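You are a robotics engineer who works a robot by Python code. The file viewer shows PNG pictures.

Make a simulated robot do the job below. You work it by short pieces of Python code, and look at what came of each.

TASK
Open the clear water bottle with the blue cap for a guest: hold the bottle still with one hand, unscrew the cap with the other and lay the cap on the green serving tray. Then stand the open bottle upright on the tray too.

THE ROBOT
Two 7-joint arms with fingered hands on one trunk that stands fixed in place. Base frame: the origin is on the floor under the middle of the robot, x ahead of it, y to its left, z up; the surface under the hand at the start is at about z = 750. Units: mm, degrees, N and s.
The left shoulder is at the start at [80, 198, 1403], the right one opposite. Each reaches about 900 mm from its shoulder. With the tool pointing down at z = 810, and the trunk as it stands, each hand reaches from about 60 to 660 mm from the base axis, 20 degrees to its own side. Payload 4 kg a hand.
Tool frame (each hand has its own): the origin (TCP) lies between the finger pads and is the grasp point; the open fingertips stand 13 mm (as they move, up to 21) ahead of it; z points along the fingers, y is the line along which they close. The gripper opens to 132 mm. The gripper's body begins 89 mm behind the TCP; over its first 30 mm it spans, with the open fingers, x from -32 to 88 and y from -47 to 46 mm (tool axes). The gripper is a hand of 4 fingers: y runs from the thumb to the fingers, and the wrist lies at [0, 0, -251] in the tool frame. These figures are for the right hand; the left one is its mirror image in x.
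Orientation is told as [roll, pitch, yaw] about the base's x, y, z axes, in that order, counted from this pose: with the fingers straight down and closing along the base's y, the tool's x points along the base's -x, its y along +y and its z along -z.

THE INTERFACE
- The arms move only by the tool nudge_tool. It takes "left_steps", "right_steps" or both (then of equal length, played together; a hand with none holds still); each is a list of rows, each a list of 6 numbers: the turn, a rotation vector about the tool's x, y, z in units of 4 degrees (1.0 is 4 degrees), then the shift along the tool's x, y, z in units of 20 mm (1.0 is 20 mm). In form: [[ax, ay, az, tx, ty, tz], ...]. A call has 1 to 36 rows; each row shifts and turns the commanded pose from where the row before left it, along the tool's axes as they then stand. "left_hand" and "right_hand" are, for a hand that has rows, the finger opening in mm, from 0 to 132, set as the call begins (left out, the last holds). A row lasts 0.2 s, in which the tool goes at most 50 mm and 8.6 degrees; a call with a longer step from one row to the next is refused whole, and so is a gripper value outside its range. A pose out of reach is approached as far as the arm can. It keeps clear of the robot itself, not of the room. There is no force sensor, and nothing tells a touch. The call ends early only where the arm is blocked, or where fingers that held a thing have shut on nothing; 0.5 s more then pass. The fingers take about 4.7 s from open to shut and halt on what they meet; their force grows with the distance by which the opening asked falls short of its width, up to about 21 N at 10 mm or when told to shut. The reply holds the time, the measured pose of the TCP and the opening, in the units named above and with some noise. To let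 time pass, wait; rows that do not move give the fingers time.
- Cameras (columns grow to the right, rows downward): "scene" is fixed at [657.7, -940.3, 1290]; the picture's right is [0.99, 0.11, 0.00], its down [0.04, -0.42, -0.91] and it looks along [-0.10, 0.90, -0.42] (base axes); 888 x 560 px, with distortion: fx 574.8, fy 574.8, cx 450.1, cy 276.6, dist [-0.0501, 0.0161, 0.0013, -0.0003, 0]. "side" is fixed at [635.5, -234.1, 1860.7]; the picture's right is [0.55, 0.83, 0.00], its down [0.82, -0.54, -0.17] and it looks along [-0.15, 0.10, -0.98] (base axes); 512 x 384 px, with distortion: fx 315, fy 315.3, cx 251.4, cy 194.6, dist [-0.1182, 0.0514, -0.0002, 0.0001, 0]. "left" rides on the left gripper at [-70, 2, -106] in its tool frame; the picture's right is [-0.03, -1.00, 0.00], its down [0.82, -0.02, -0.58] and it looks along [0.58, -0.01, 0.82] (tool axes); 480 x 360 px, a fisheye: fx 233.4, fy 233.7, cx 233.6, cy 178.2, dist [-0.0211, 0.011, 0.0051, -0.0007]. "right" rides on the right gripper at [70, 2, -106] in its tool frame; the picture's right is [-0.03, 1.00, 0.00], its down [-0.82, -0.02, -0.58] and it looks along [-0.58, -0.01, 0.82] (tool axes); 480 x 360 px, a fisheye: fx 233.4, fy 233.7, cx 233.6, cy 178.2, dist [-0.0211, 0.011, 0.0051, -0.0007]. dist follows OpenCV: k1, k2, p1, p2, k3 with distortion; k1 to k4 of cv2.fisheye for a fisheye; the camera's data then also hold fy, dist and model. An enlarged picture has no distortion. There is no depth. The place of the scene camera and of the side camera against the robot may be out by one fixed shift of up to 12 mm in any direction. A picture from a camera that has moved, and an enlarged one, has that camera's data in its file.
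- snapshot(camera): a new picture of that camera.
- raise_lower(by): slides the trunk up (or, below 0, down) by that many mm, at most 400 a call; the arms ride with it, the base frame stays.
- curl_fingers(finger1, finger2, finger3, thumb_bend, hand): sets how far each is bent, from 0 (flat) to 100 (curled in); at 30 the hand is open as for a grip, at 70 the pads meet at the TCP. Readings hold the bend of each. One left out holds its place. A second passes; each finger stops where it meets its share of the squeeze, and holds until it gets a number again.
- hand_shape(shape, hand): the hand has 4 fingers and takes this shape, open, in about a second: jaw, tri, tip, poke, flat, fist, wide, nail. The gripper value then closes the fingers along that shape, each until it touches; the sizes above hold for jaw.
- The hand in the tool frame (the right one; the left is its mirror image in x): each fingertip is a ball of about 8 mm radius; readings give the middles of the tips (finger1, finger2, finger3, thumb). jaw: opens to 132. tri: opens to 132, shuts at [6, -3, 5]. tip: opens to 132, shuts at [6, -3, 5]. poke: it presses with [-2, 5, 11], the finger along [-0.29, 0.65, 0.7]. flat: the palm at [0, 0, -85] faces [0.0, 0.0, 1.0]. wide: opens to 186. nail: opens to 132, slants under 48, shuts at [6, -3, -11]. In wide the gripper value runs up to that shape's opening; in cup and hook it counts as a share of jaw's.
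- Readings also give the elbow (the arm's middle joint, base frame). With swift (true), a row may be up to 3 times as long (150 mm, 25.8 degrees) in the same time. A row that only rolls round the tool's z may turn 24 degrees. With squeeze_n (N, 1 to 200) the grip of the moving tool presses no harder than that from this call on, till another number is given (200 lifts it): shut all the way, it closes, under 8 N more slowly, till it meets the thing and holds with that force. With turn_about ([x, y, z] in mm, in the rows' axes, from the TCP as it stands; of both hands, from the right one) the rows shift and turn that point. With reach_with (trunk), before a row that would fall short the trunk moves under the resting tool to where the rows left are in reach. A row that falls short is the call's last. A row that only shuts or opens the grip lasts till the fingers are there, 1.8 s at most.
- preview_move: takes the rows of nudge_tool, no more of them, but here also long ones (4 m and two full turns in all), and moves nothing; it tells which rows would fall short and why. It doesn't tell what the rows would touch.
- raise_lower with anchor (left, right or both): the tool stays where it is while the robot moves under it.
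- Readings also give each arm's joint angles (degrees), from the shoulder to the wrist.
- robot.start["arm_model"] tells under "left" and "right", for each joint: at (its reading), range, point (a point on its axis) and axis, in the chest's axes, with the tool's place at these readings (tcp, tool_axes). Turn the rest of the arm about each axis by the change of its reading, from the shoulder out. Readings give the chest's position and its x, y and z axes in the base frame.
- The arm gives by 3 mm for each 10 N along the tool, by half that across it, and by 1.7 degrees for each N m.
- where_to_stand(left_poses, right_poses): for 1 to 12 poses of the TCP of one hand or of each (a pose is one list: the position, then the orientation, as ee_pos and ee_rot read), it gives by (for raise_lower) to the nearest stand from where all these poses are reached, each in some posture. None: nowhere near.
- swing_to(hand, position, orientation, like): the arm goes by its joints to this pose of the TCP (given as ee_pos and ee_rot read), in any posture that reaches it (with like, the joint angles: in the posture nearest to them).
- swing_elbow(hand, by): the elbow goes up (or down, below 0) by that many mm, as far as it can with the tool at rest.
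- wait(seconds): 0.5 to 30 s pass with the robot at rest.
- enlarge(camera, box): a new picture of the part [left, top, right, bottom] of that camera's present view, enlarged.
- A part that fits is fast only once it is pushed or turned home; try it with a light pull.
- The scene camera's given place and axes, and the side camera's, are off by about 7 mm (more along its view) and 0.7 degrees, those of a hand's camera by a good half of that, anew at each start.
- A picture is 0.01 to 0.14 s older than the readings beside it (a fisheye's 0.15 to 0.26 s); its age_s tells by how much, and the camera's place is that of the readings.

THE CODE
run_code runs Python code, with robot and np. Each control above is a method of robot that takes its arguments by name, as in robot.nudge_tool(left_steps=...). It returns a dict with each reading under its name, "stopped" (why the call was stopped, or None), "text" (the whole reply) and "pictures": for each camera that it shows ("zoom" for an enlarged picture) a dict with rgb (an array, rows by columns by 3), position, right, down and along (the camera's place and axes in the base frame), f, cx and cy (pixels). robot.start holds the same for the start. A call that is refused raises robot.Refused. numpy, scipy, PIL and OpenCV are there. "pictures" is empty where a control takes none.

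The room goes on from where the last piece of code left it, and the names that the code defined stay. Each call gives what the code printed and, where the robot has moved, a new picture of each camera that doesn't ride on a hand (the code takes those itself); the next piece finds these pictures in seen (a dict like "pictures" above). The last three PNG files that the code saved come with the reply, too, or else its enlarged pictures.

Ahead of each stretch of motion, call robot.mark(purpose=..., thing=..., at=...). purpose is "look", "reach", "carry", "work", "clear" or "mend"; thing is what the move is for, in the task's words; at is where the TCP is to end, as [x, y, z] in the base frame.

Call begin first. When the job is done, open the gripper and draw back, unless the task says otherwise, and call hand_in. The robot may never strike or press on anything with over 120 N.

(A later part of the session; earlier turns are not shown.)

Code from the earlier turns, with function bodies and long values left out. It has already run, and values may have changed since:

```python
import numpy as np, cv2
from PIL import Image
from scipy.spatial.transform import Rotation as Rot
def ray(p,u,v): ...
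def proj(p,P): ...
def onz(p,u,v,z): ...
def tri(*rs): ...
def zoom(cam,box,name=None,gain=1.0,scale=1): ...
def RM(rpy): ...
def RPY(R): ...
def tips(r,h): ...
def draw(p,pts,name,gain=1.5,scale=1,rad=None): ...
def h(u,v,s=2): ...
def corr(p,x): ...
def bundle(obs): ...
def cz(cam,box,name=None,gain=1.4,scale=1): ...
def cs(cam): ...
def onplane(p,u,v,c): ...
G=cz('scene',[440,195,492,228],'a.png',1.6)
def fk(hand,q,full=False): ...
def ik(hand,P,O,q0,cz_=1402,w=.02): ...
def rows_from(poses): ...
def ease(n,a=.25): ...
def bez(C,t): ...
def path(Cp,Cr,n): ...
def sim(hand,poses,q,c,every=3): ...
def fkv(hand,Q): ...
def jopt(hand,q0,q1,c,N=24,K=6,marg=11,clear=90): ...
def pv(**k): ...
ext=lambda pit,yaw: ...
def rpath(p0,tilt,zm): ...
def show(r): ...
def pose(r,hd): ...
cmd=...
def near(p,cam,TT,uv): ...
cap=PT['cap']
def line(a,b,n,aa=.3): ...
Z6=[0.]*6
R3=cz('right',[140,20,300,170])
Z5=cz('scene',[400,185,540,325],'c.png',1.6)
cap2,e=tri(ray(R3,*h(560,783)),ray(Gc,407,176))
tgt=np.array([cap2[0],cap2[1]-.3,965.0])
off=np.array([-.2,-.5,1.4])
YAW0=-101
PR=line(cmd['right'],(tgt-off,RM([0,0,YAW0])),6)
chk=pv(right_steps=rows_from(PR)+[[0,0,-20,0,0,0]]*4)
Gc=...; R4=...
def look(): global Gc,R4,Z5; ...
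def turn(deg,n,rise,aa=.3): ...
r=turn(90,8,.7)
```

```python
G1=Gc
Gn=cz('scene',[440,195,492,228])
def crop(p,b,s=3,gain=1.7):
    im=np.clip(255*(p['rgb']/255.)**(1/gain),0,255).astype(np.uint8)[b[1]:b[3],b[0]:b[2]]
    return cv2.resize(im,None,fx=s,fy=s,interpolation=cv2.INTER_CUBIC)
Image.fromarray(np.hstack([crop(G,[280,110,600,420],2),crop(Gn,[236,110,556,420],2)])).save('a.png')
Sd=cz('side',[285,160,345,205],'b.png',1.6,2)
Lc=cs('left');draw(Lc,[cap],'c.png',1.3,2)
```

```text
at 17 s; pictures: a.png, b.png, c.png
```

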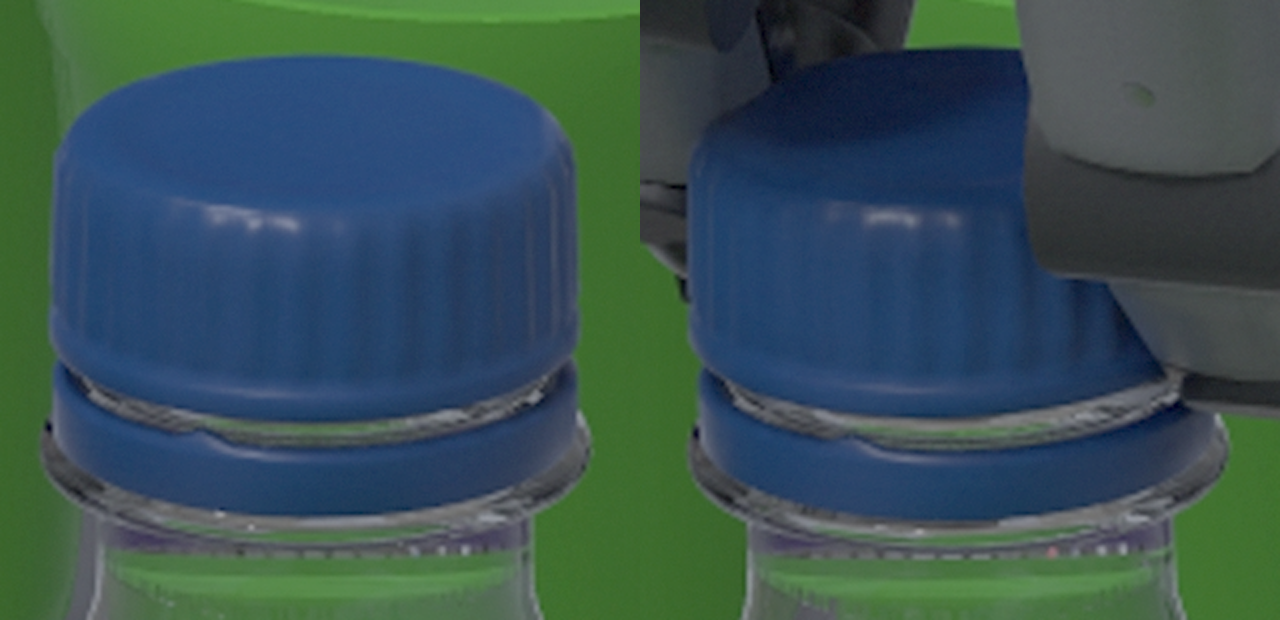

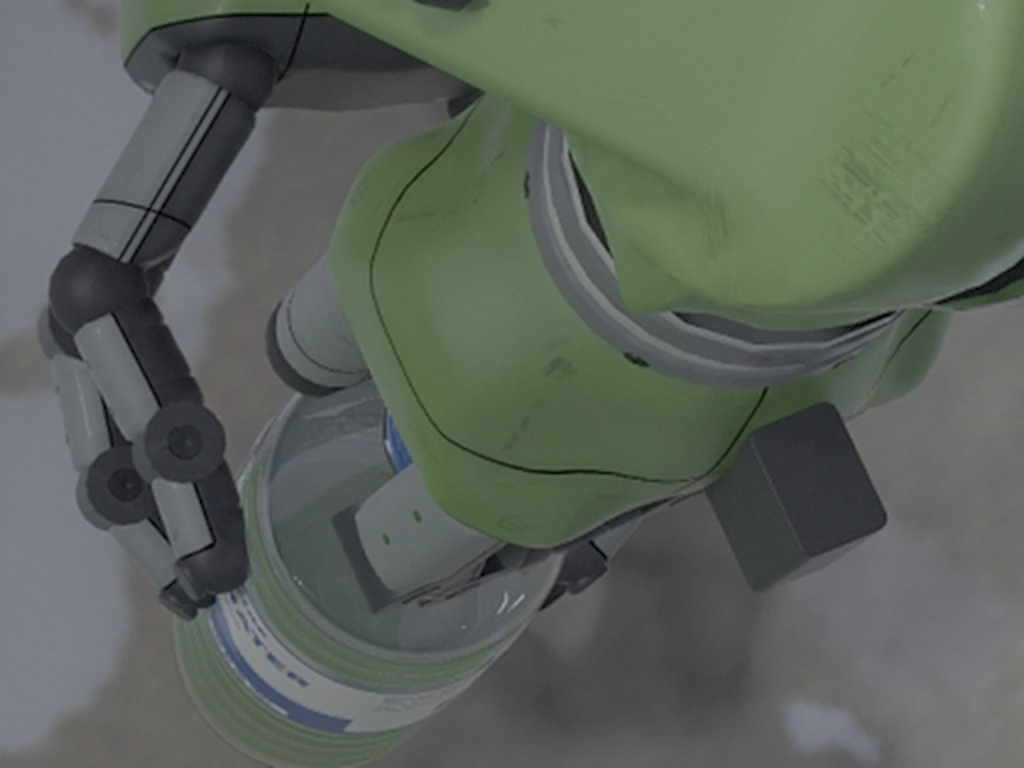

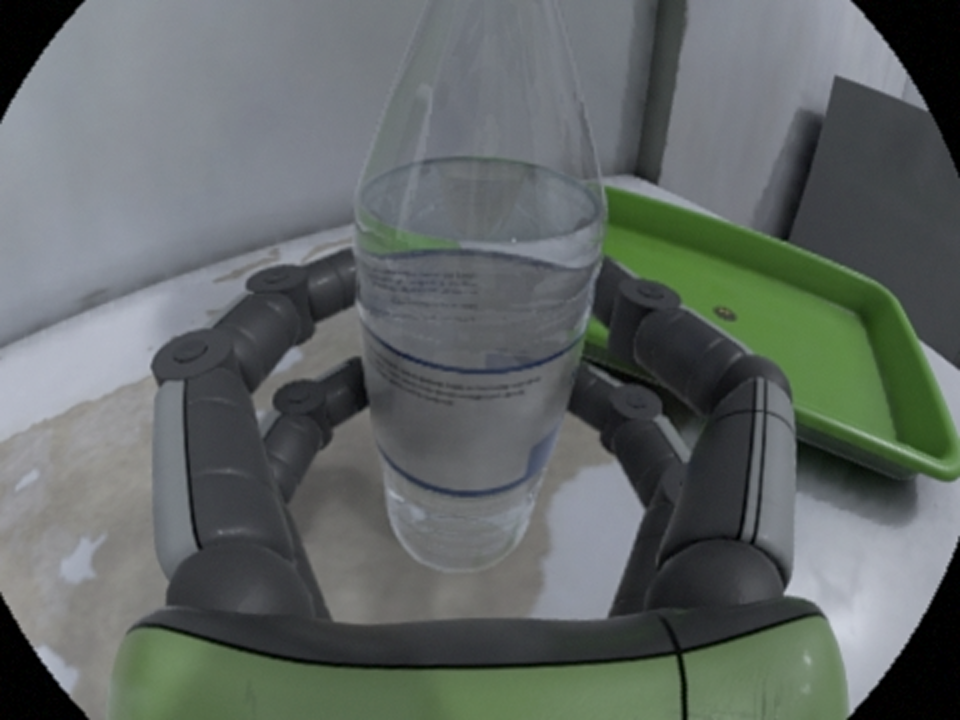

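```python
robot.mark(purpose='mend',thing='the grip on the blue cap',at=[float(a) for a in pose(r,'right')[0]])
r=robot.curl_fingers(finger1=69,finger2=69,finger3=69,thumb_bend=69,hand='right');show(r)
look()
```

```text
stopped None t 18.5 chest [3.3, 0.5, 1358.4]
left [583.1, 24.8, 845.2] [2.4, -85.0, -34.4] w 54.2 q [-7.8, -12.3, 24.7, 50.7, 138.8, -37.0, -37.0]
   tips [[-18.3, 32.7, 5.4], [18.1, 34.0, 4.4], [18.2, -35.2, 4.2], [-18.9, -35.6, 5.4]] [55.0, 55.0, 54.0, 52.0]
right [584.5, 25.6, 969.5] [0.0, -0.2, -10.8] w 17.4 q [-23.9, 26.5, 41.6, 36.7, 131.6, 131.9, 76.4]
   tips [[18.3, 11.9, 5.7], [-17.7, 11.0, 6.1], [-18.0, -1.8, 1.7], [15.7, -19.0, 8.0]] [67.0, 68.0, 73.0, 66.0]
at 18 s; pictures: scene, side, a.png, b.png, c.png
```

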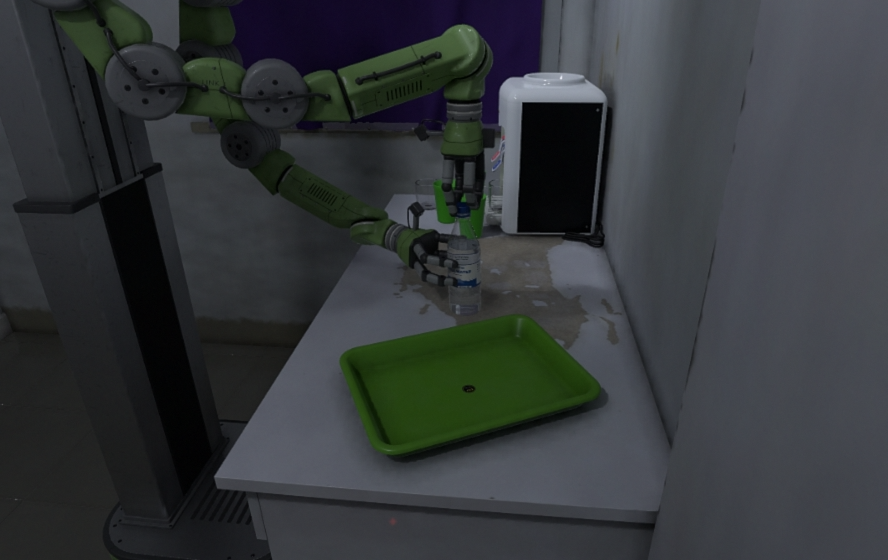

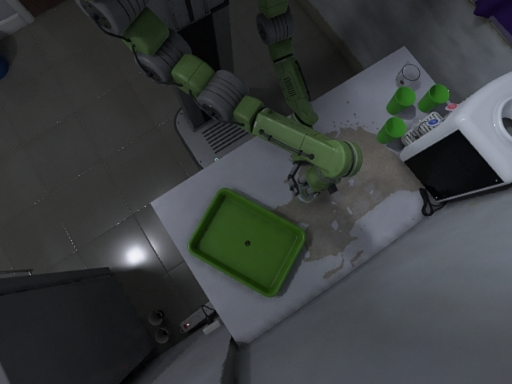

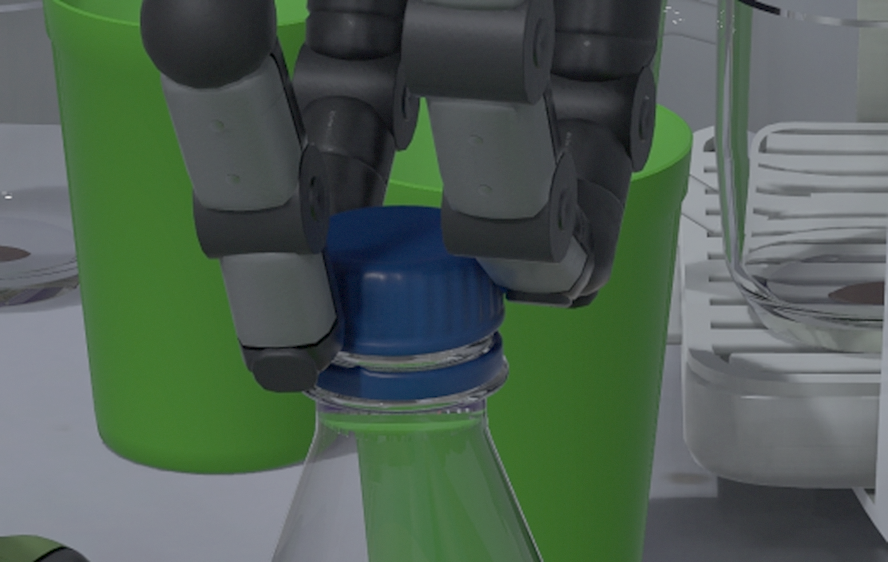

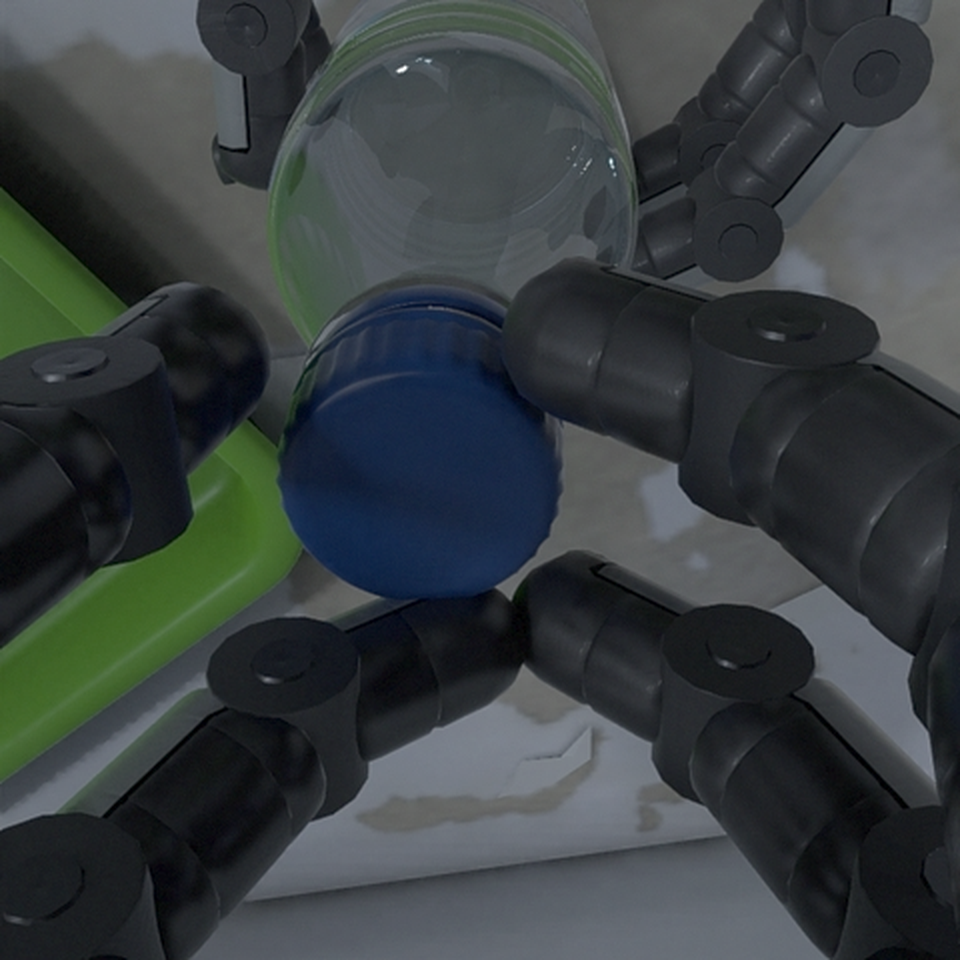

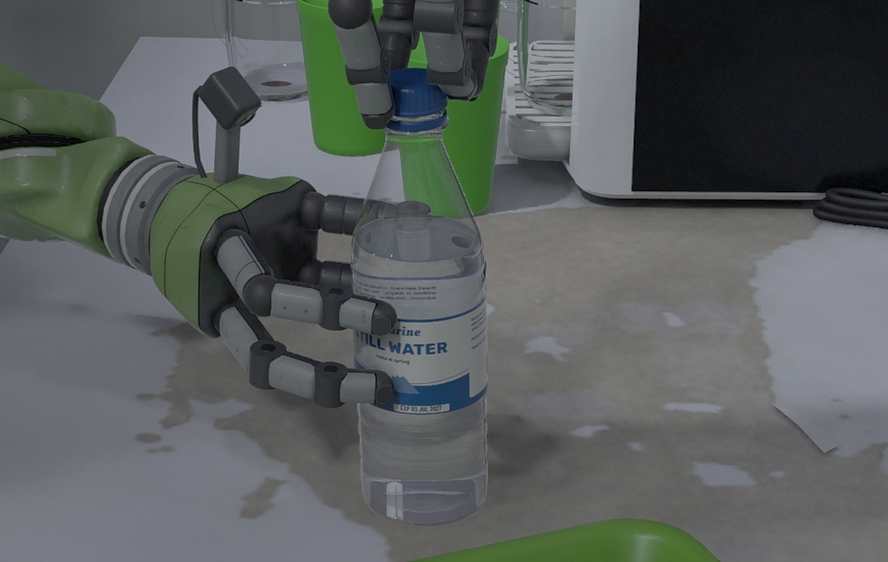

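```python
c3,e=tri(ray(R4,*h(420,484)),ray(Gc,398,238));print(c3,e)
pR,oR=pose(r,'right');print('in tool',oR.T@(c3-pR), 'cmd',cmd['right'][0])
for uv in [(362,490),(487,490),(352,262),(484,262),(381,90),(446,90)]: print(onplane(Z5,*uv,c3))
L4=cz('left',[105,0,370,300],'a.png',1.4,2)
draw(R4,tips(r,'right'),'b.png',1.4,2,rad=8)
```

```text
[580.7  18.9 968.2] [0.7910037630676487, 0.7910037630677949]
in tool [ 2.5 -7.3  1.3] cmd [583.9  24.1 964.3]
[556.9  16.9 759.7]
[617.4  21.9 759.7]
[553.4  16.6 879.8]
[614.3  21.7 879.8]
[567.3  17.7 963.3]
[596.2  20.2 963.2]
at 18 s; pictures: a.png, b.png
```

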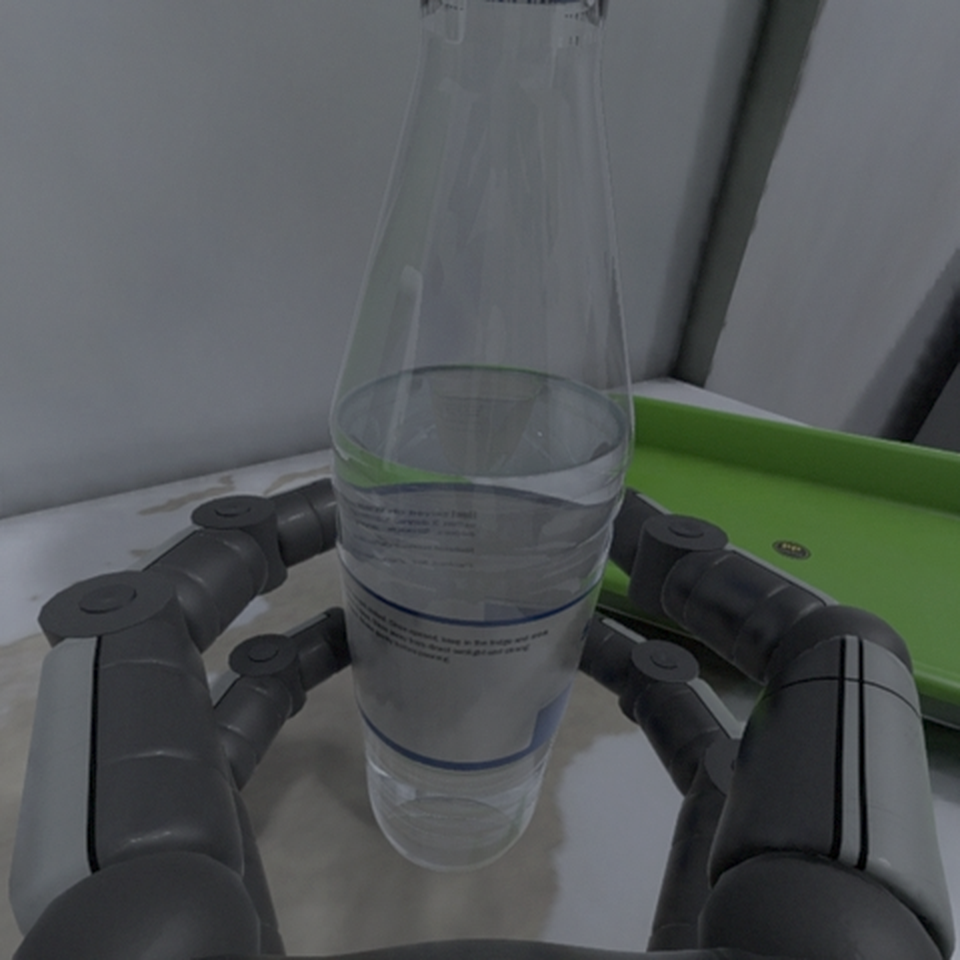

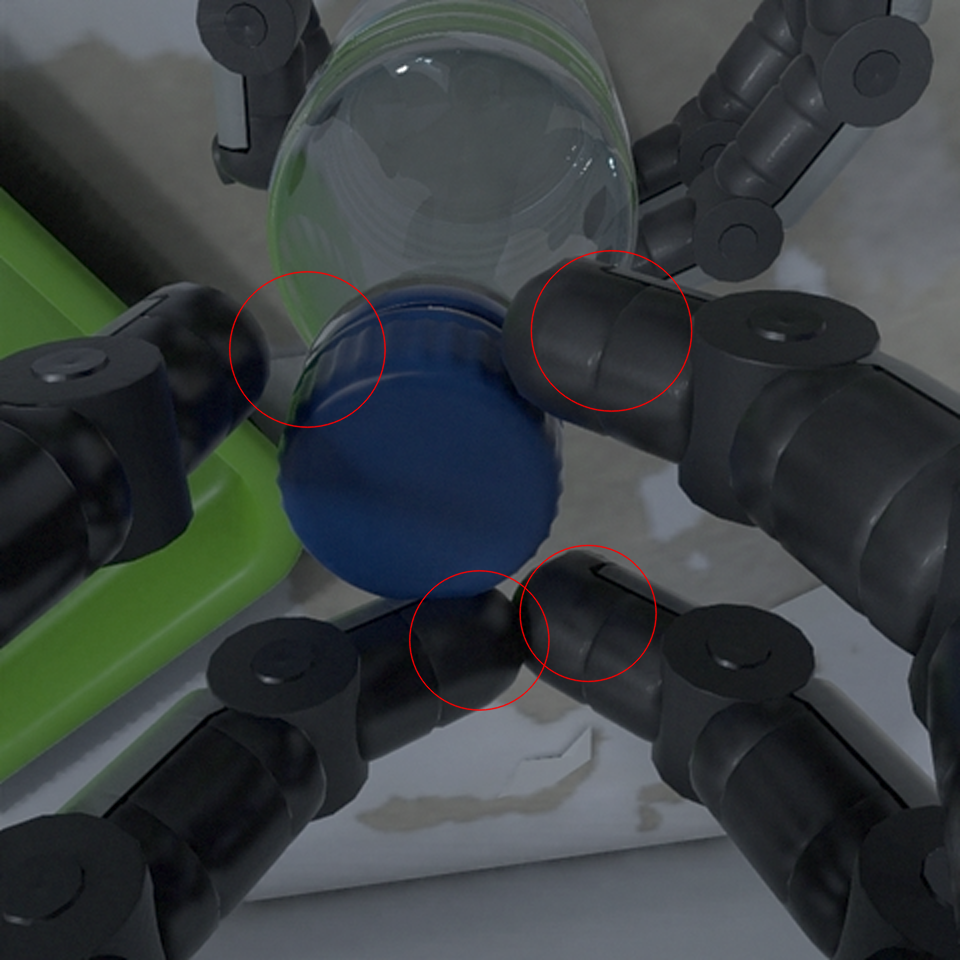

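```python
s=robot.snapshot(camera='right');print(s['text'][:1500])
look()
```

```text
taken
at 18 s; pictures: a.png, b.png, c.png
```

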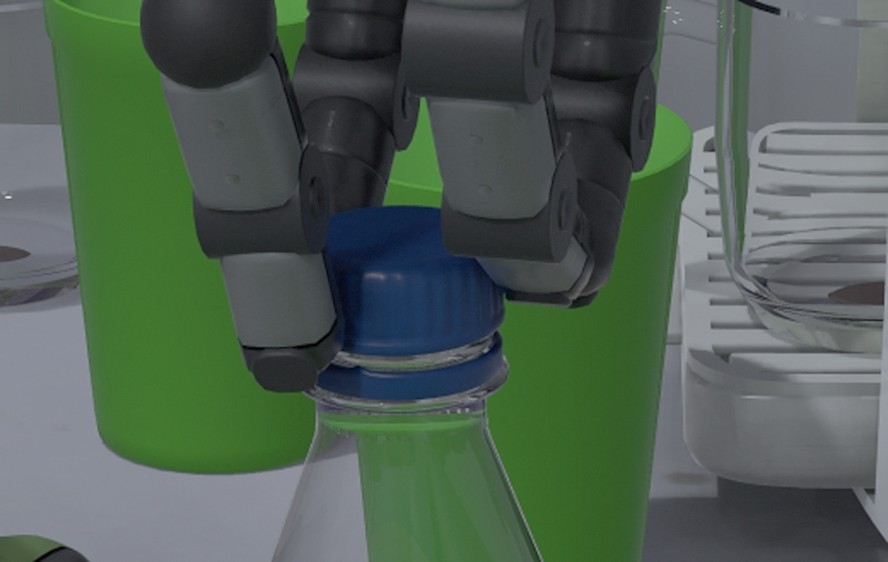

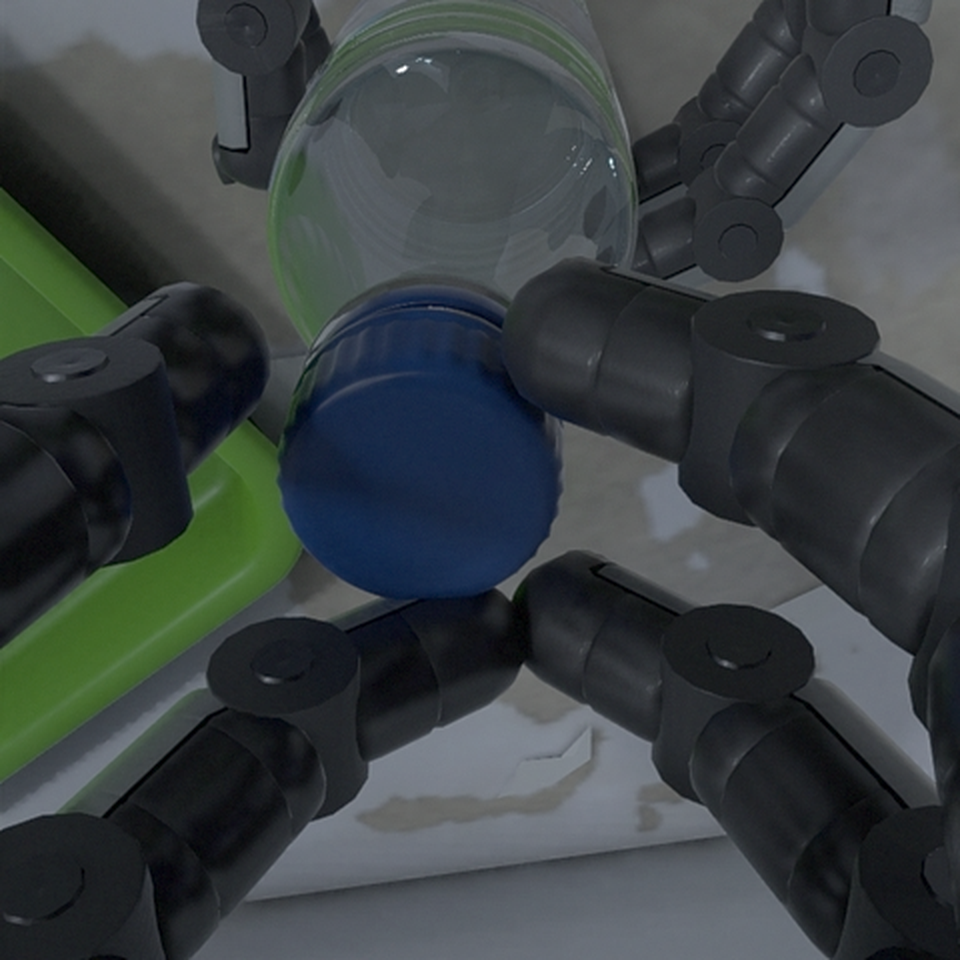

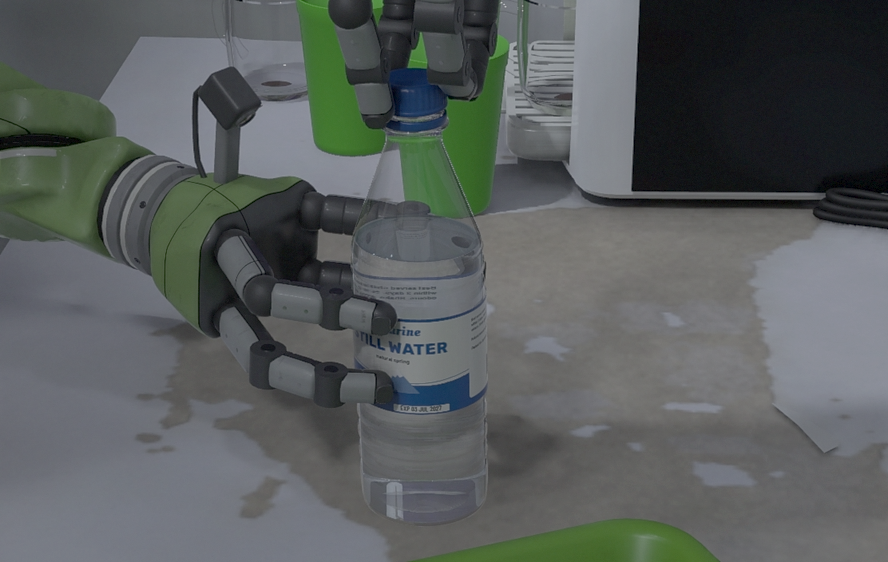

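```python
robot.mark(purpose='mend',thing='the grip on the blue cap',at=[582.,21.,966.])
r=robot.nudge_tool(right_steps=[Z6],right_hand=38);show(r)
look()
```

```text
stopped None t 20.7 chest [3.7, 0.6, 1358.3]
left [583.4, 24.5, 845.0] [-1.1, -85.1, -31.1] w 54.1 q [-7.9, -12.3, 24.8, 50.6, 138.8, -37.0, -36.6]
   tips [[-18.3, 32.7, 5.4], [18.1, 34.0, 4.4], [18.1, -33.3, 6.1], [-18.0, -34.9, 3.8]] [55.0, 54.0, 54.0, 52.0]
right [584.5, 24.3, 965.7] [0.0, 0.0, -10.8] w 38.1 q [-23.9, 26.4, 41.5, 36.7, 131.7, 131.8, 76.5]
   tips [[17.9, 27.8, 5.0], [-18.1, 26.7, 5.9], [-18.4, -27.6, 4.8], [19.0, -26.8, 4.7]] [58.0, 59.0, 58.0, 59.0]
at 21 s; pictures: scene, side, a.png, b.png, c.png
```

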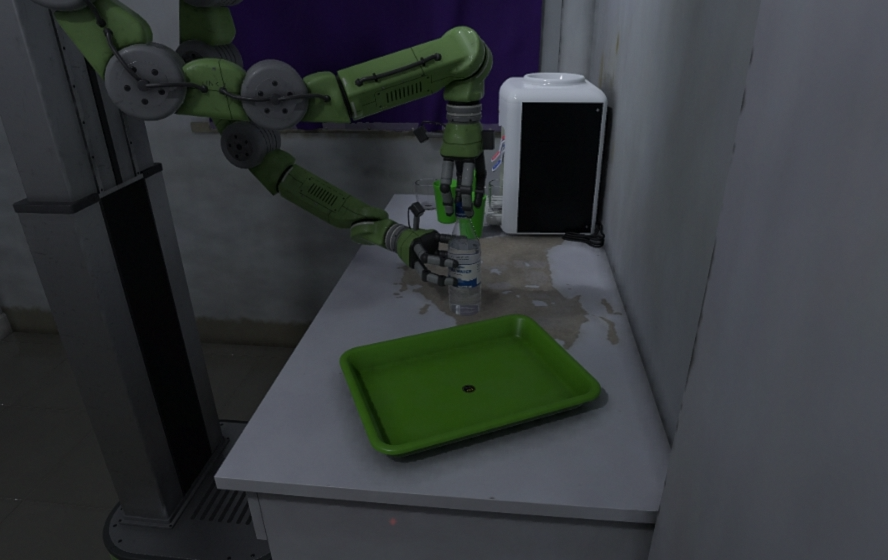

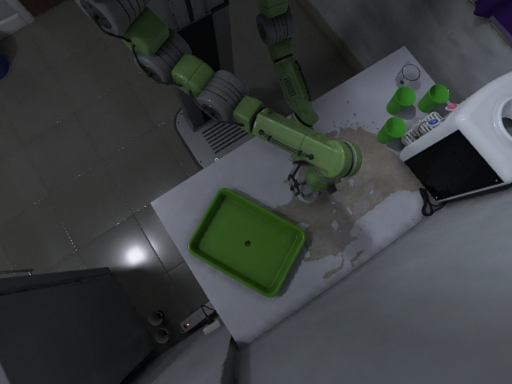

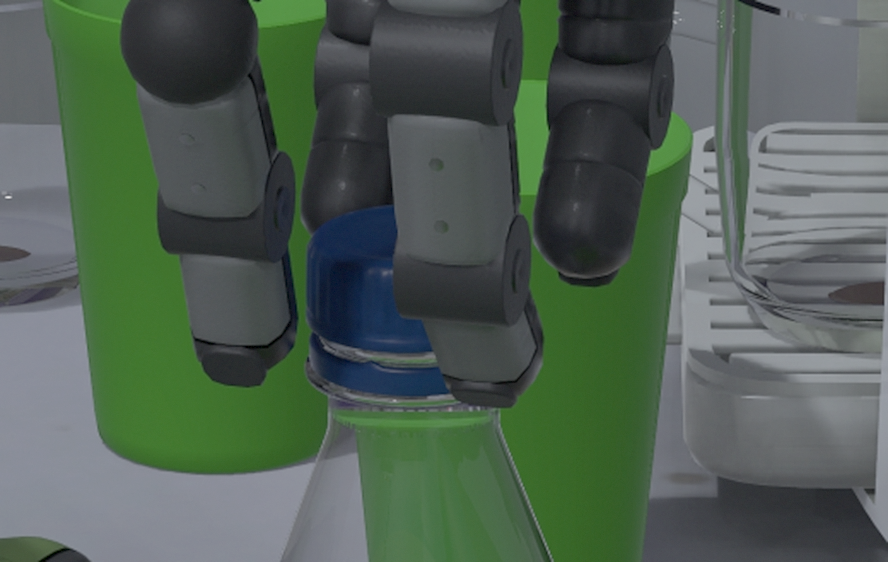

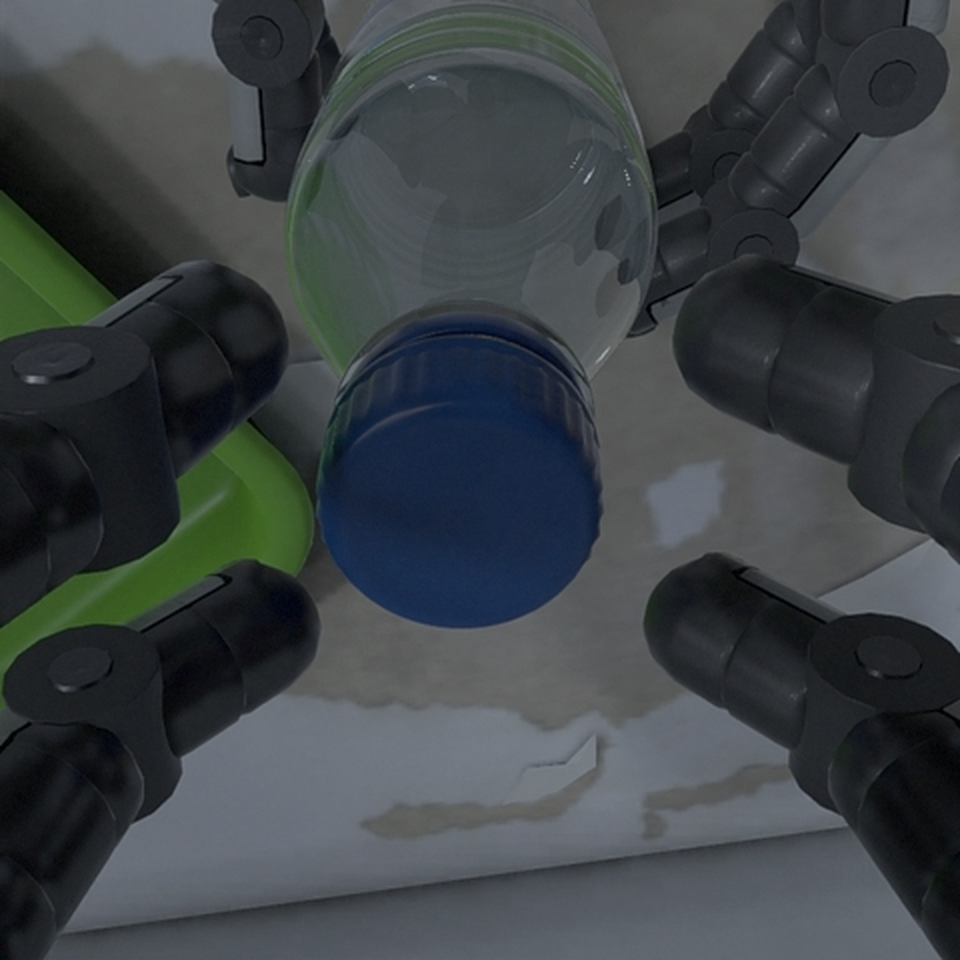

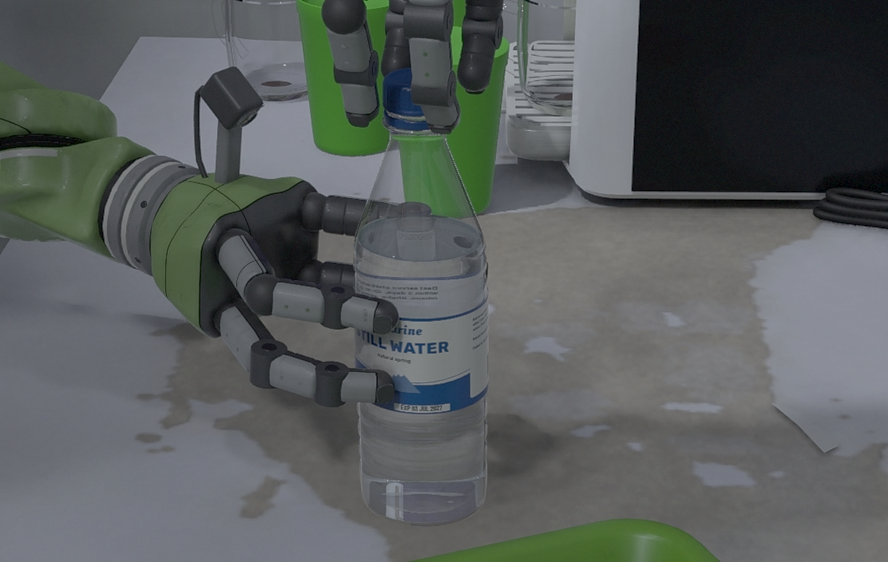

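```python
def screw(hand,deg,shift,n,aa=.3,**k):
    p,o=cmd[hand]
    ps=[(p+np.array(shift)*t,Rot.from_euler('z',deg*t,degrees=True).as_matrix()@o) for t in ease(n,aa)]
    r=robot.nudge_tool(**{hand+'_steps':rows_from(ps)},**k);cmd[hand]=ps[-1];show(r);return r
cmd['right']=pose(r,'right')
robot.mark(purpose='reach',thing='the blue cap',at=[583.7,22.2,965.8])
# the small shift goes in the slow first and last rows; the rows between only roll
sh=np.array([-.7,-2.1,0.1]);p,o=cmd['right']
angs=[0,-6,-24,-45,-66,-84,-90];fr=[0,.5,.5,.5,.5,.5,1]
ps=[(p+sh*f_,Rot.from_euler('z',a,degrees=True).as_matrix()@o) for a,f_ in zip(angs,fr)]
rows=np.round(rows_from(ps),5).tolist()
r=robot.nudge_tool(right_steps=rows);cmd['right']=ps[-1];show(r)
R5=cz('right',[150,90,320,240],'d.png',1.4,2)
if r['stopped'] is None:
    r=robot.nudge_tool(right_steps=[Z6],right_hand=8,squeeze_n=10);show(r)
Gc=cz('scene',[430,185,502,231],'a.png',1.6)
R4=cz('right',[150,90,320,240],'b.png',1.4,2)
```

```text
stopped None t 22.4 chest [3.7, 0.5, 1358.3]
left [583.4, 24.5, 845.0] [-1.2, -85.0, -30.9] w 54.1 q [-7.9, -12.3, 24.8, 50.6, 138.7, -37.0, -36.6]
   tips [[-18.3, 32.7, 5.4], [18.1, 34.0, 4.4], [18.1, -33.3, 6.1], [-18.0, -34.9, 3.8]] [55.0, 54.0, 54.0, 52.0]
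right [582.1, 21.4, 966.7] [-0.1, -0.1, -101.1] w 38.1 q [-23.6, 30.5, 27.2, 51.3, 125.9, 140.2, 160.6]
   tips [[17.9, 27.8, 5.0], [-18.1, 26.7, 5.9], [-18.4, -27.6, 4.8], [19.0, -26.8, 4.7]] [58.0, 59.0, 58.0, 59.0]
stopped None t 23.9 chest [3.8, 0.5, 1358.3]
left [583.3, 24.4, 845.0] [-0.9, -85.0, -31.2] w 54.1 q [-7.9, -12.3, 24.8, 50.7, 138.7, -37.0, -36.6]
   tips [[-18.3, 32.7, 5.4], [18.1, 34.0, 4.4], [18.1, -33.3, 6.1], [-18.0, -34.9, 3.8]] [55.0, 54.0, 54.0, 52.0]
right [582.0, 21.4, 966.2] [-0.2, 0.0, -100.8] w 10.5 q [-23.6, 30.5, 27.2, 51.3, 126.0, 140.2, 160.4]
   tips [[18.3, 11.6, 4.3], [-18.7, 9.7, 4.0], [-18.5, -10.8, 4.1], [18.7, -11.5, 4.0]] [68.0, 69.0, 69.0, 67.0]
at 24 s; pictures: scene, side, d.png, a.png, b.png
```

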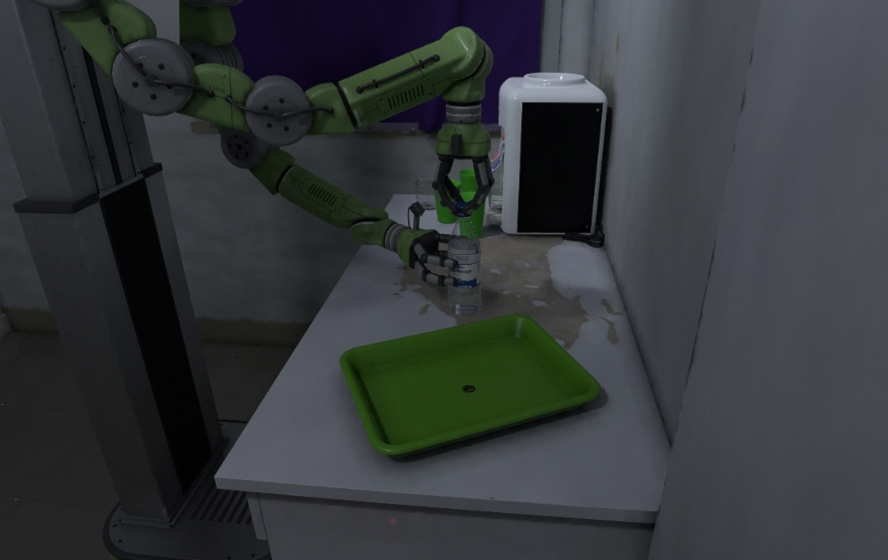

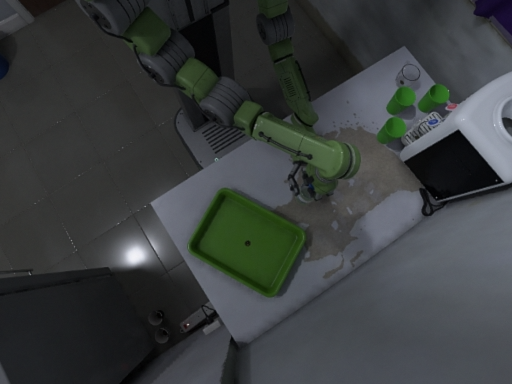

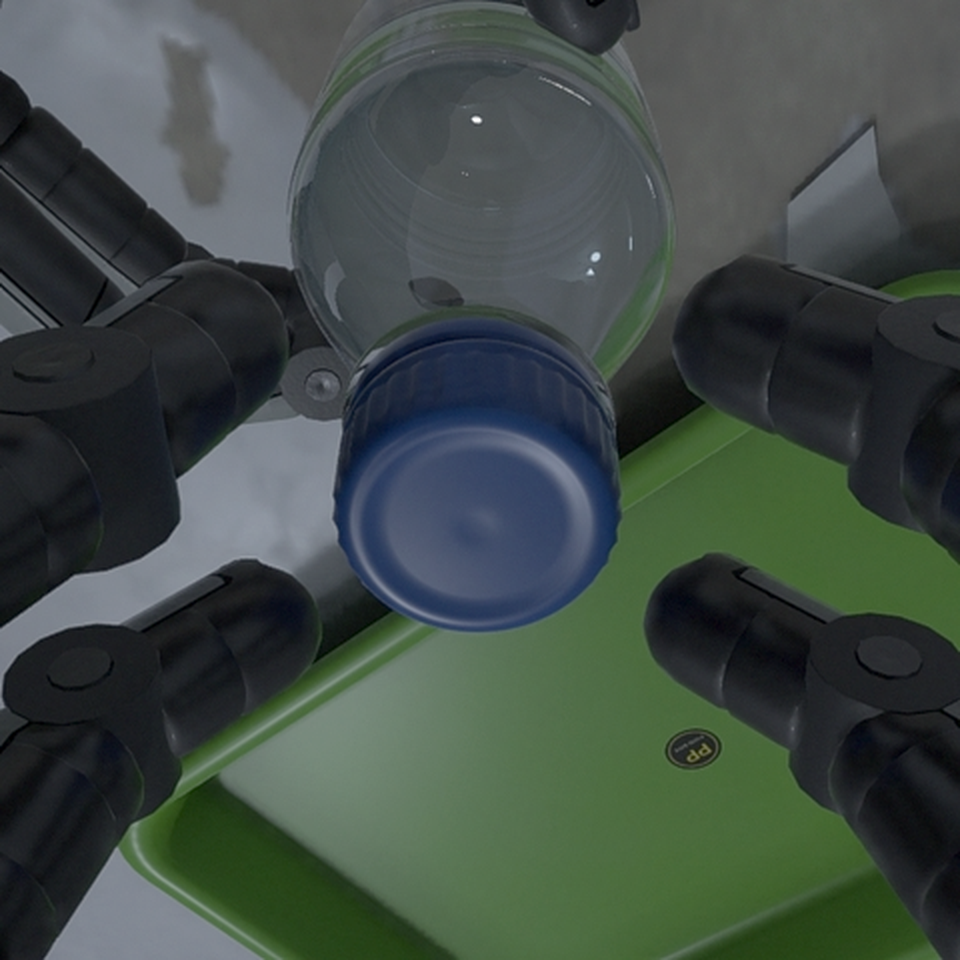

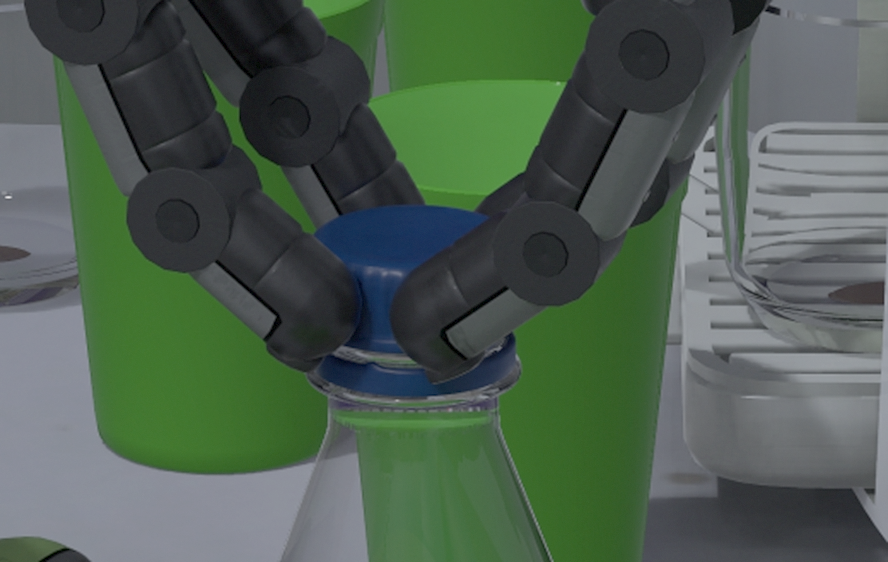

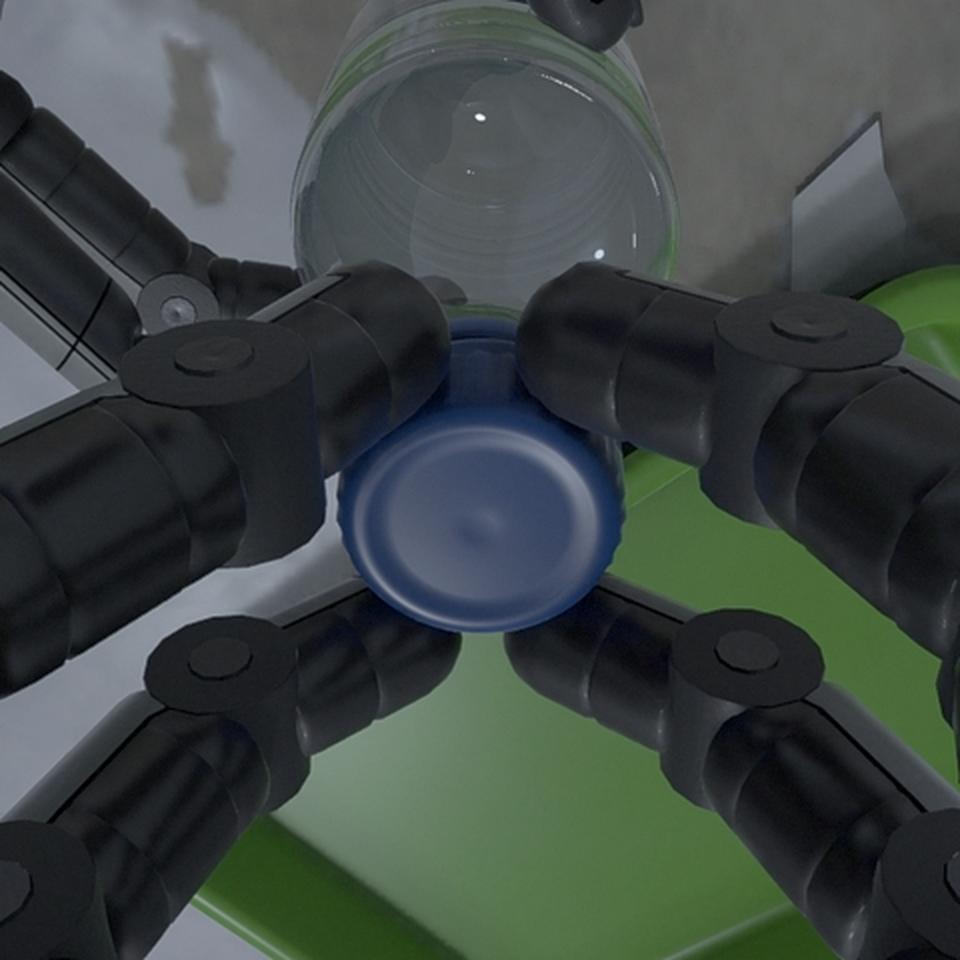

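```python
robot.mark(purpose='work',thing='unscrew the blue cap',at=[583.,22.,969.])
r=turn(320,22,2.8,.2)
Gn=cz('scene',[440,195,492,228])
look()
```

```text
stopped None t 28.8 chest [3.8, 0.6, 1355.3]
left [583.2, 24.3, 844.9] [-2.0, -84.9, -30.0] w 54.1 q [-7.9, -13.2, 26.3, 50.4, 138.3, -36.7, -36.1]
   tips [[-18.3, 32.7, 5.4], [18.1, 34.0, 4.4], [18.1, -33.3, 6.1], [-18.0, -34.9, 3.8]] [55.0, 54.0, 54.0, 52.0]
right [582.7, 22.9, 967.9] [-0.1, -0.2, -141.2] w 9.5 q [-23.6, 24.0, 58.2, 15.8, 138.3, 121.3, -146.9]
   tips [[18.2, 12.2, 5.2], [-18.7, 9.7, 4.0], [-18.5, -11.2, 4.4], [19.0, -10.5, 4.4]] [68.0, 69.0, 69.0, 67.0]
at 29 s; pictures: scene, side, a.png, b.png, c.png
```

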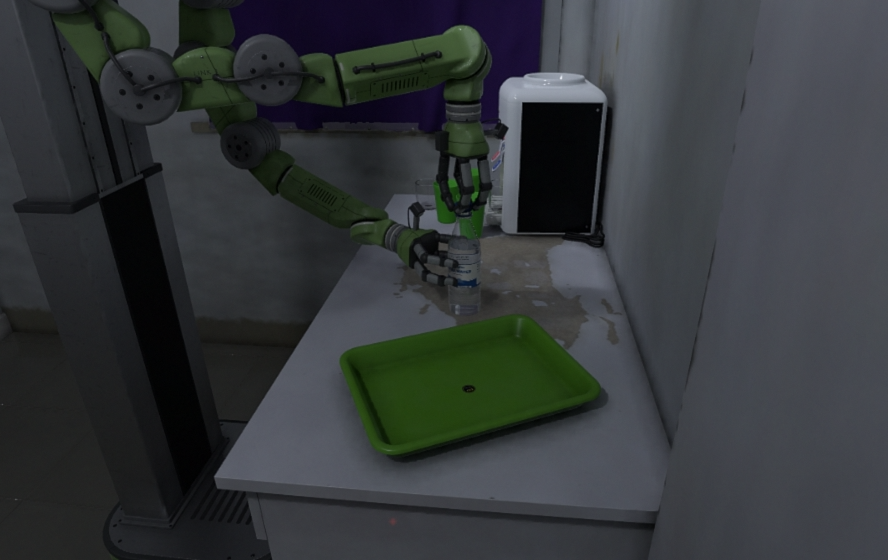

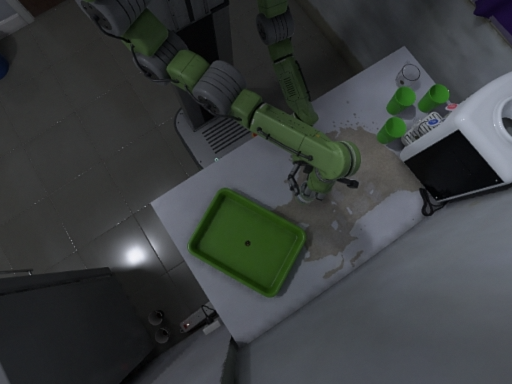

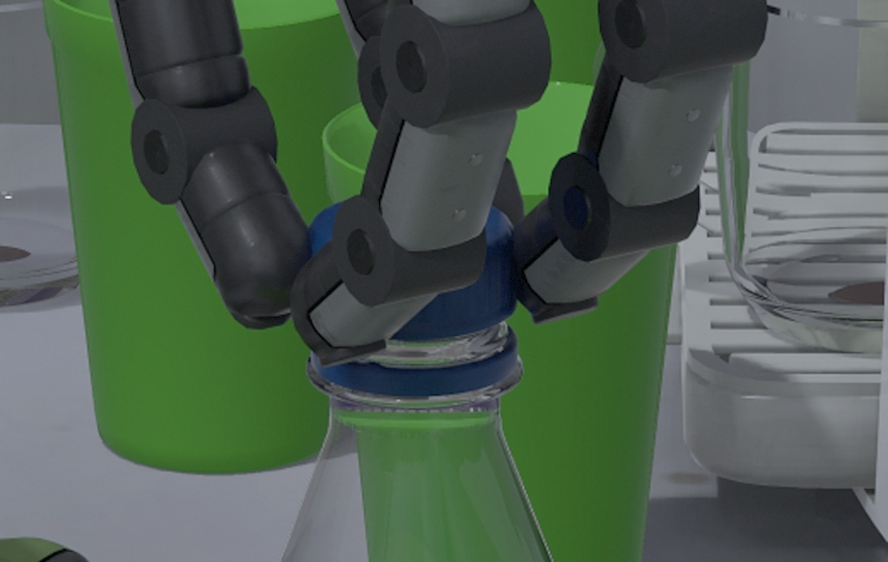

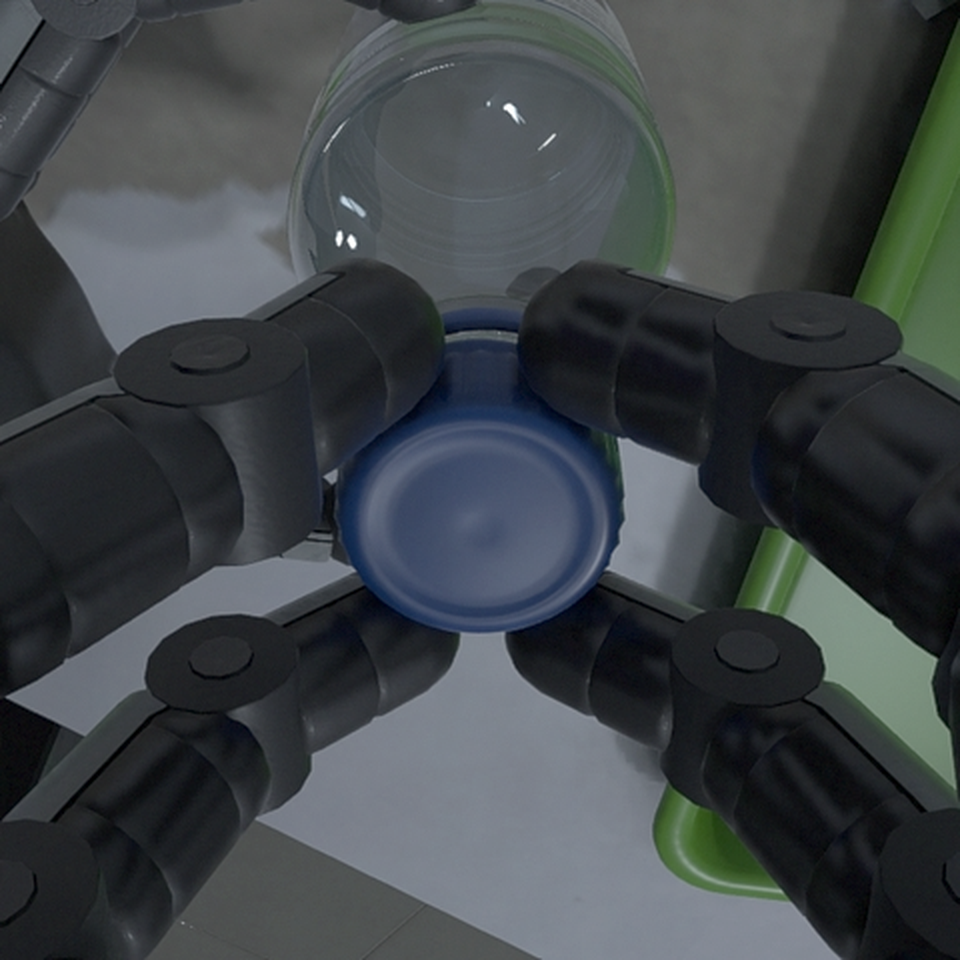

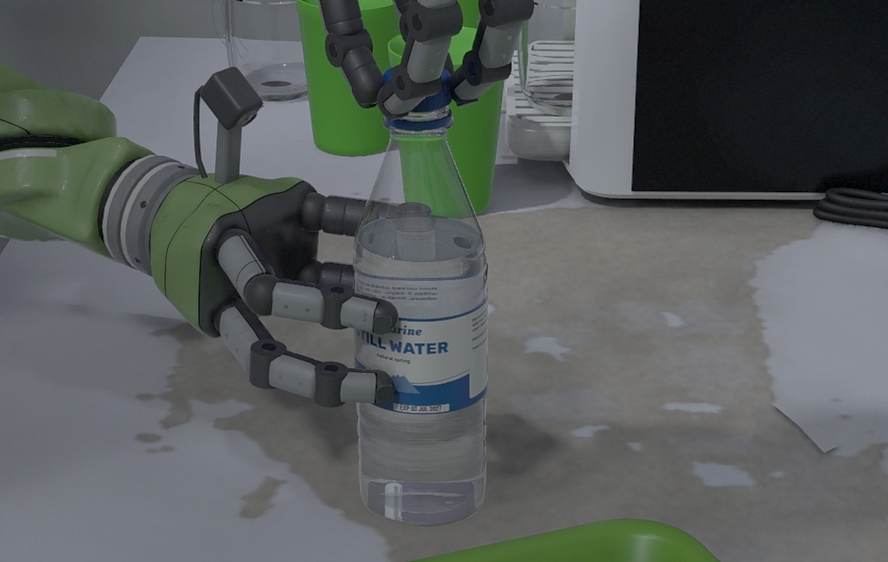

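```python
r=turn(14,3,4,.3)
look()
```

```text
stopped None t 29.9 chest [3.7, 0.7, 1355.4]
left [583.2, 24.4, 844.9] [-2.7, -85.1, -29.5] w 54.1 q [-7.9, -13.2, 26.3, 50.3, 138.2, -36.7, -36.0]
   tips [[-18.3, 32.7, 5.4], [18.1, 34.0, 4.4], [18.1, -33.3, 6.1], [-18.0, -34.9, 3.8]] [55.0, 54.0, 54.0, 52.0]
right [582.4, 22.2, 971.4] [0.3, 0.0, -127.3] w 7.6 q [-23.8, 23.7, 60.5, 13.6, 138.6, 120.6, -160.3]
   tips [[18.4, 13.2, 5.3], [-17.9, 11.7, 5.0], [-17.5, -10.7, 4.9], [19.5, -11.5, 5.0]] [67.0, 68.0, 68.0, 68.0]
at 30 s; pictures: scene, side, a.png, b.png, c.png
```

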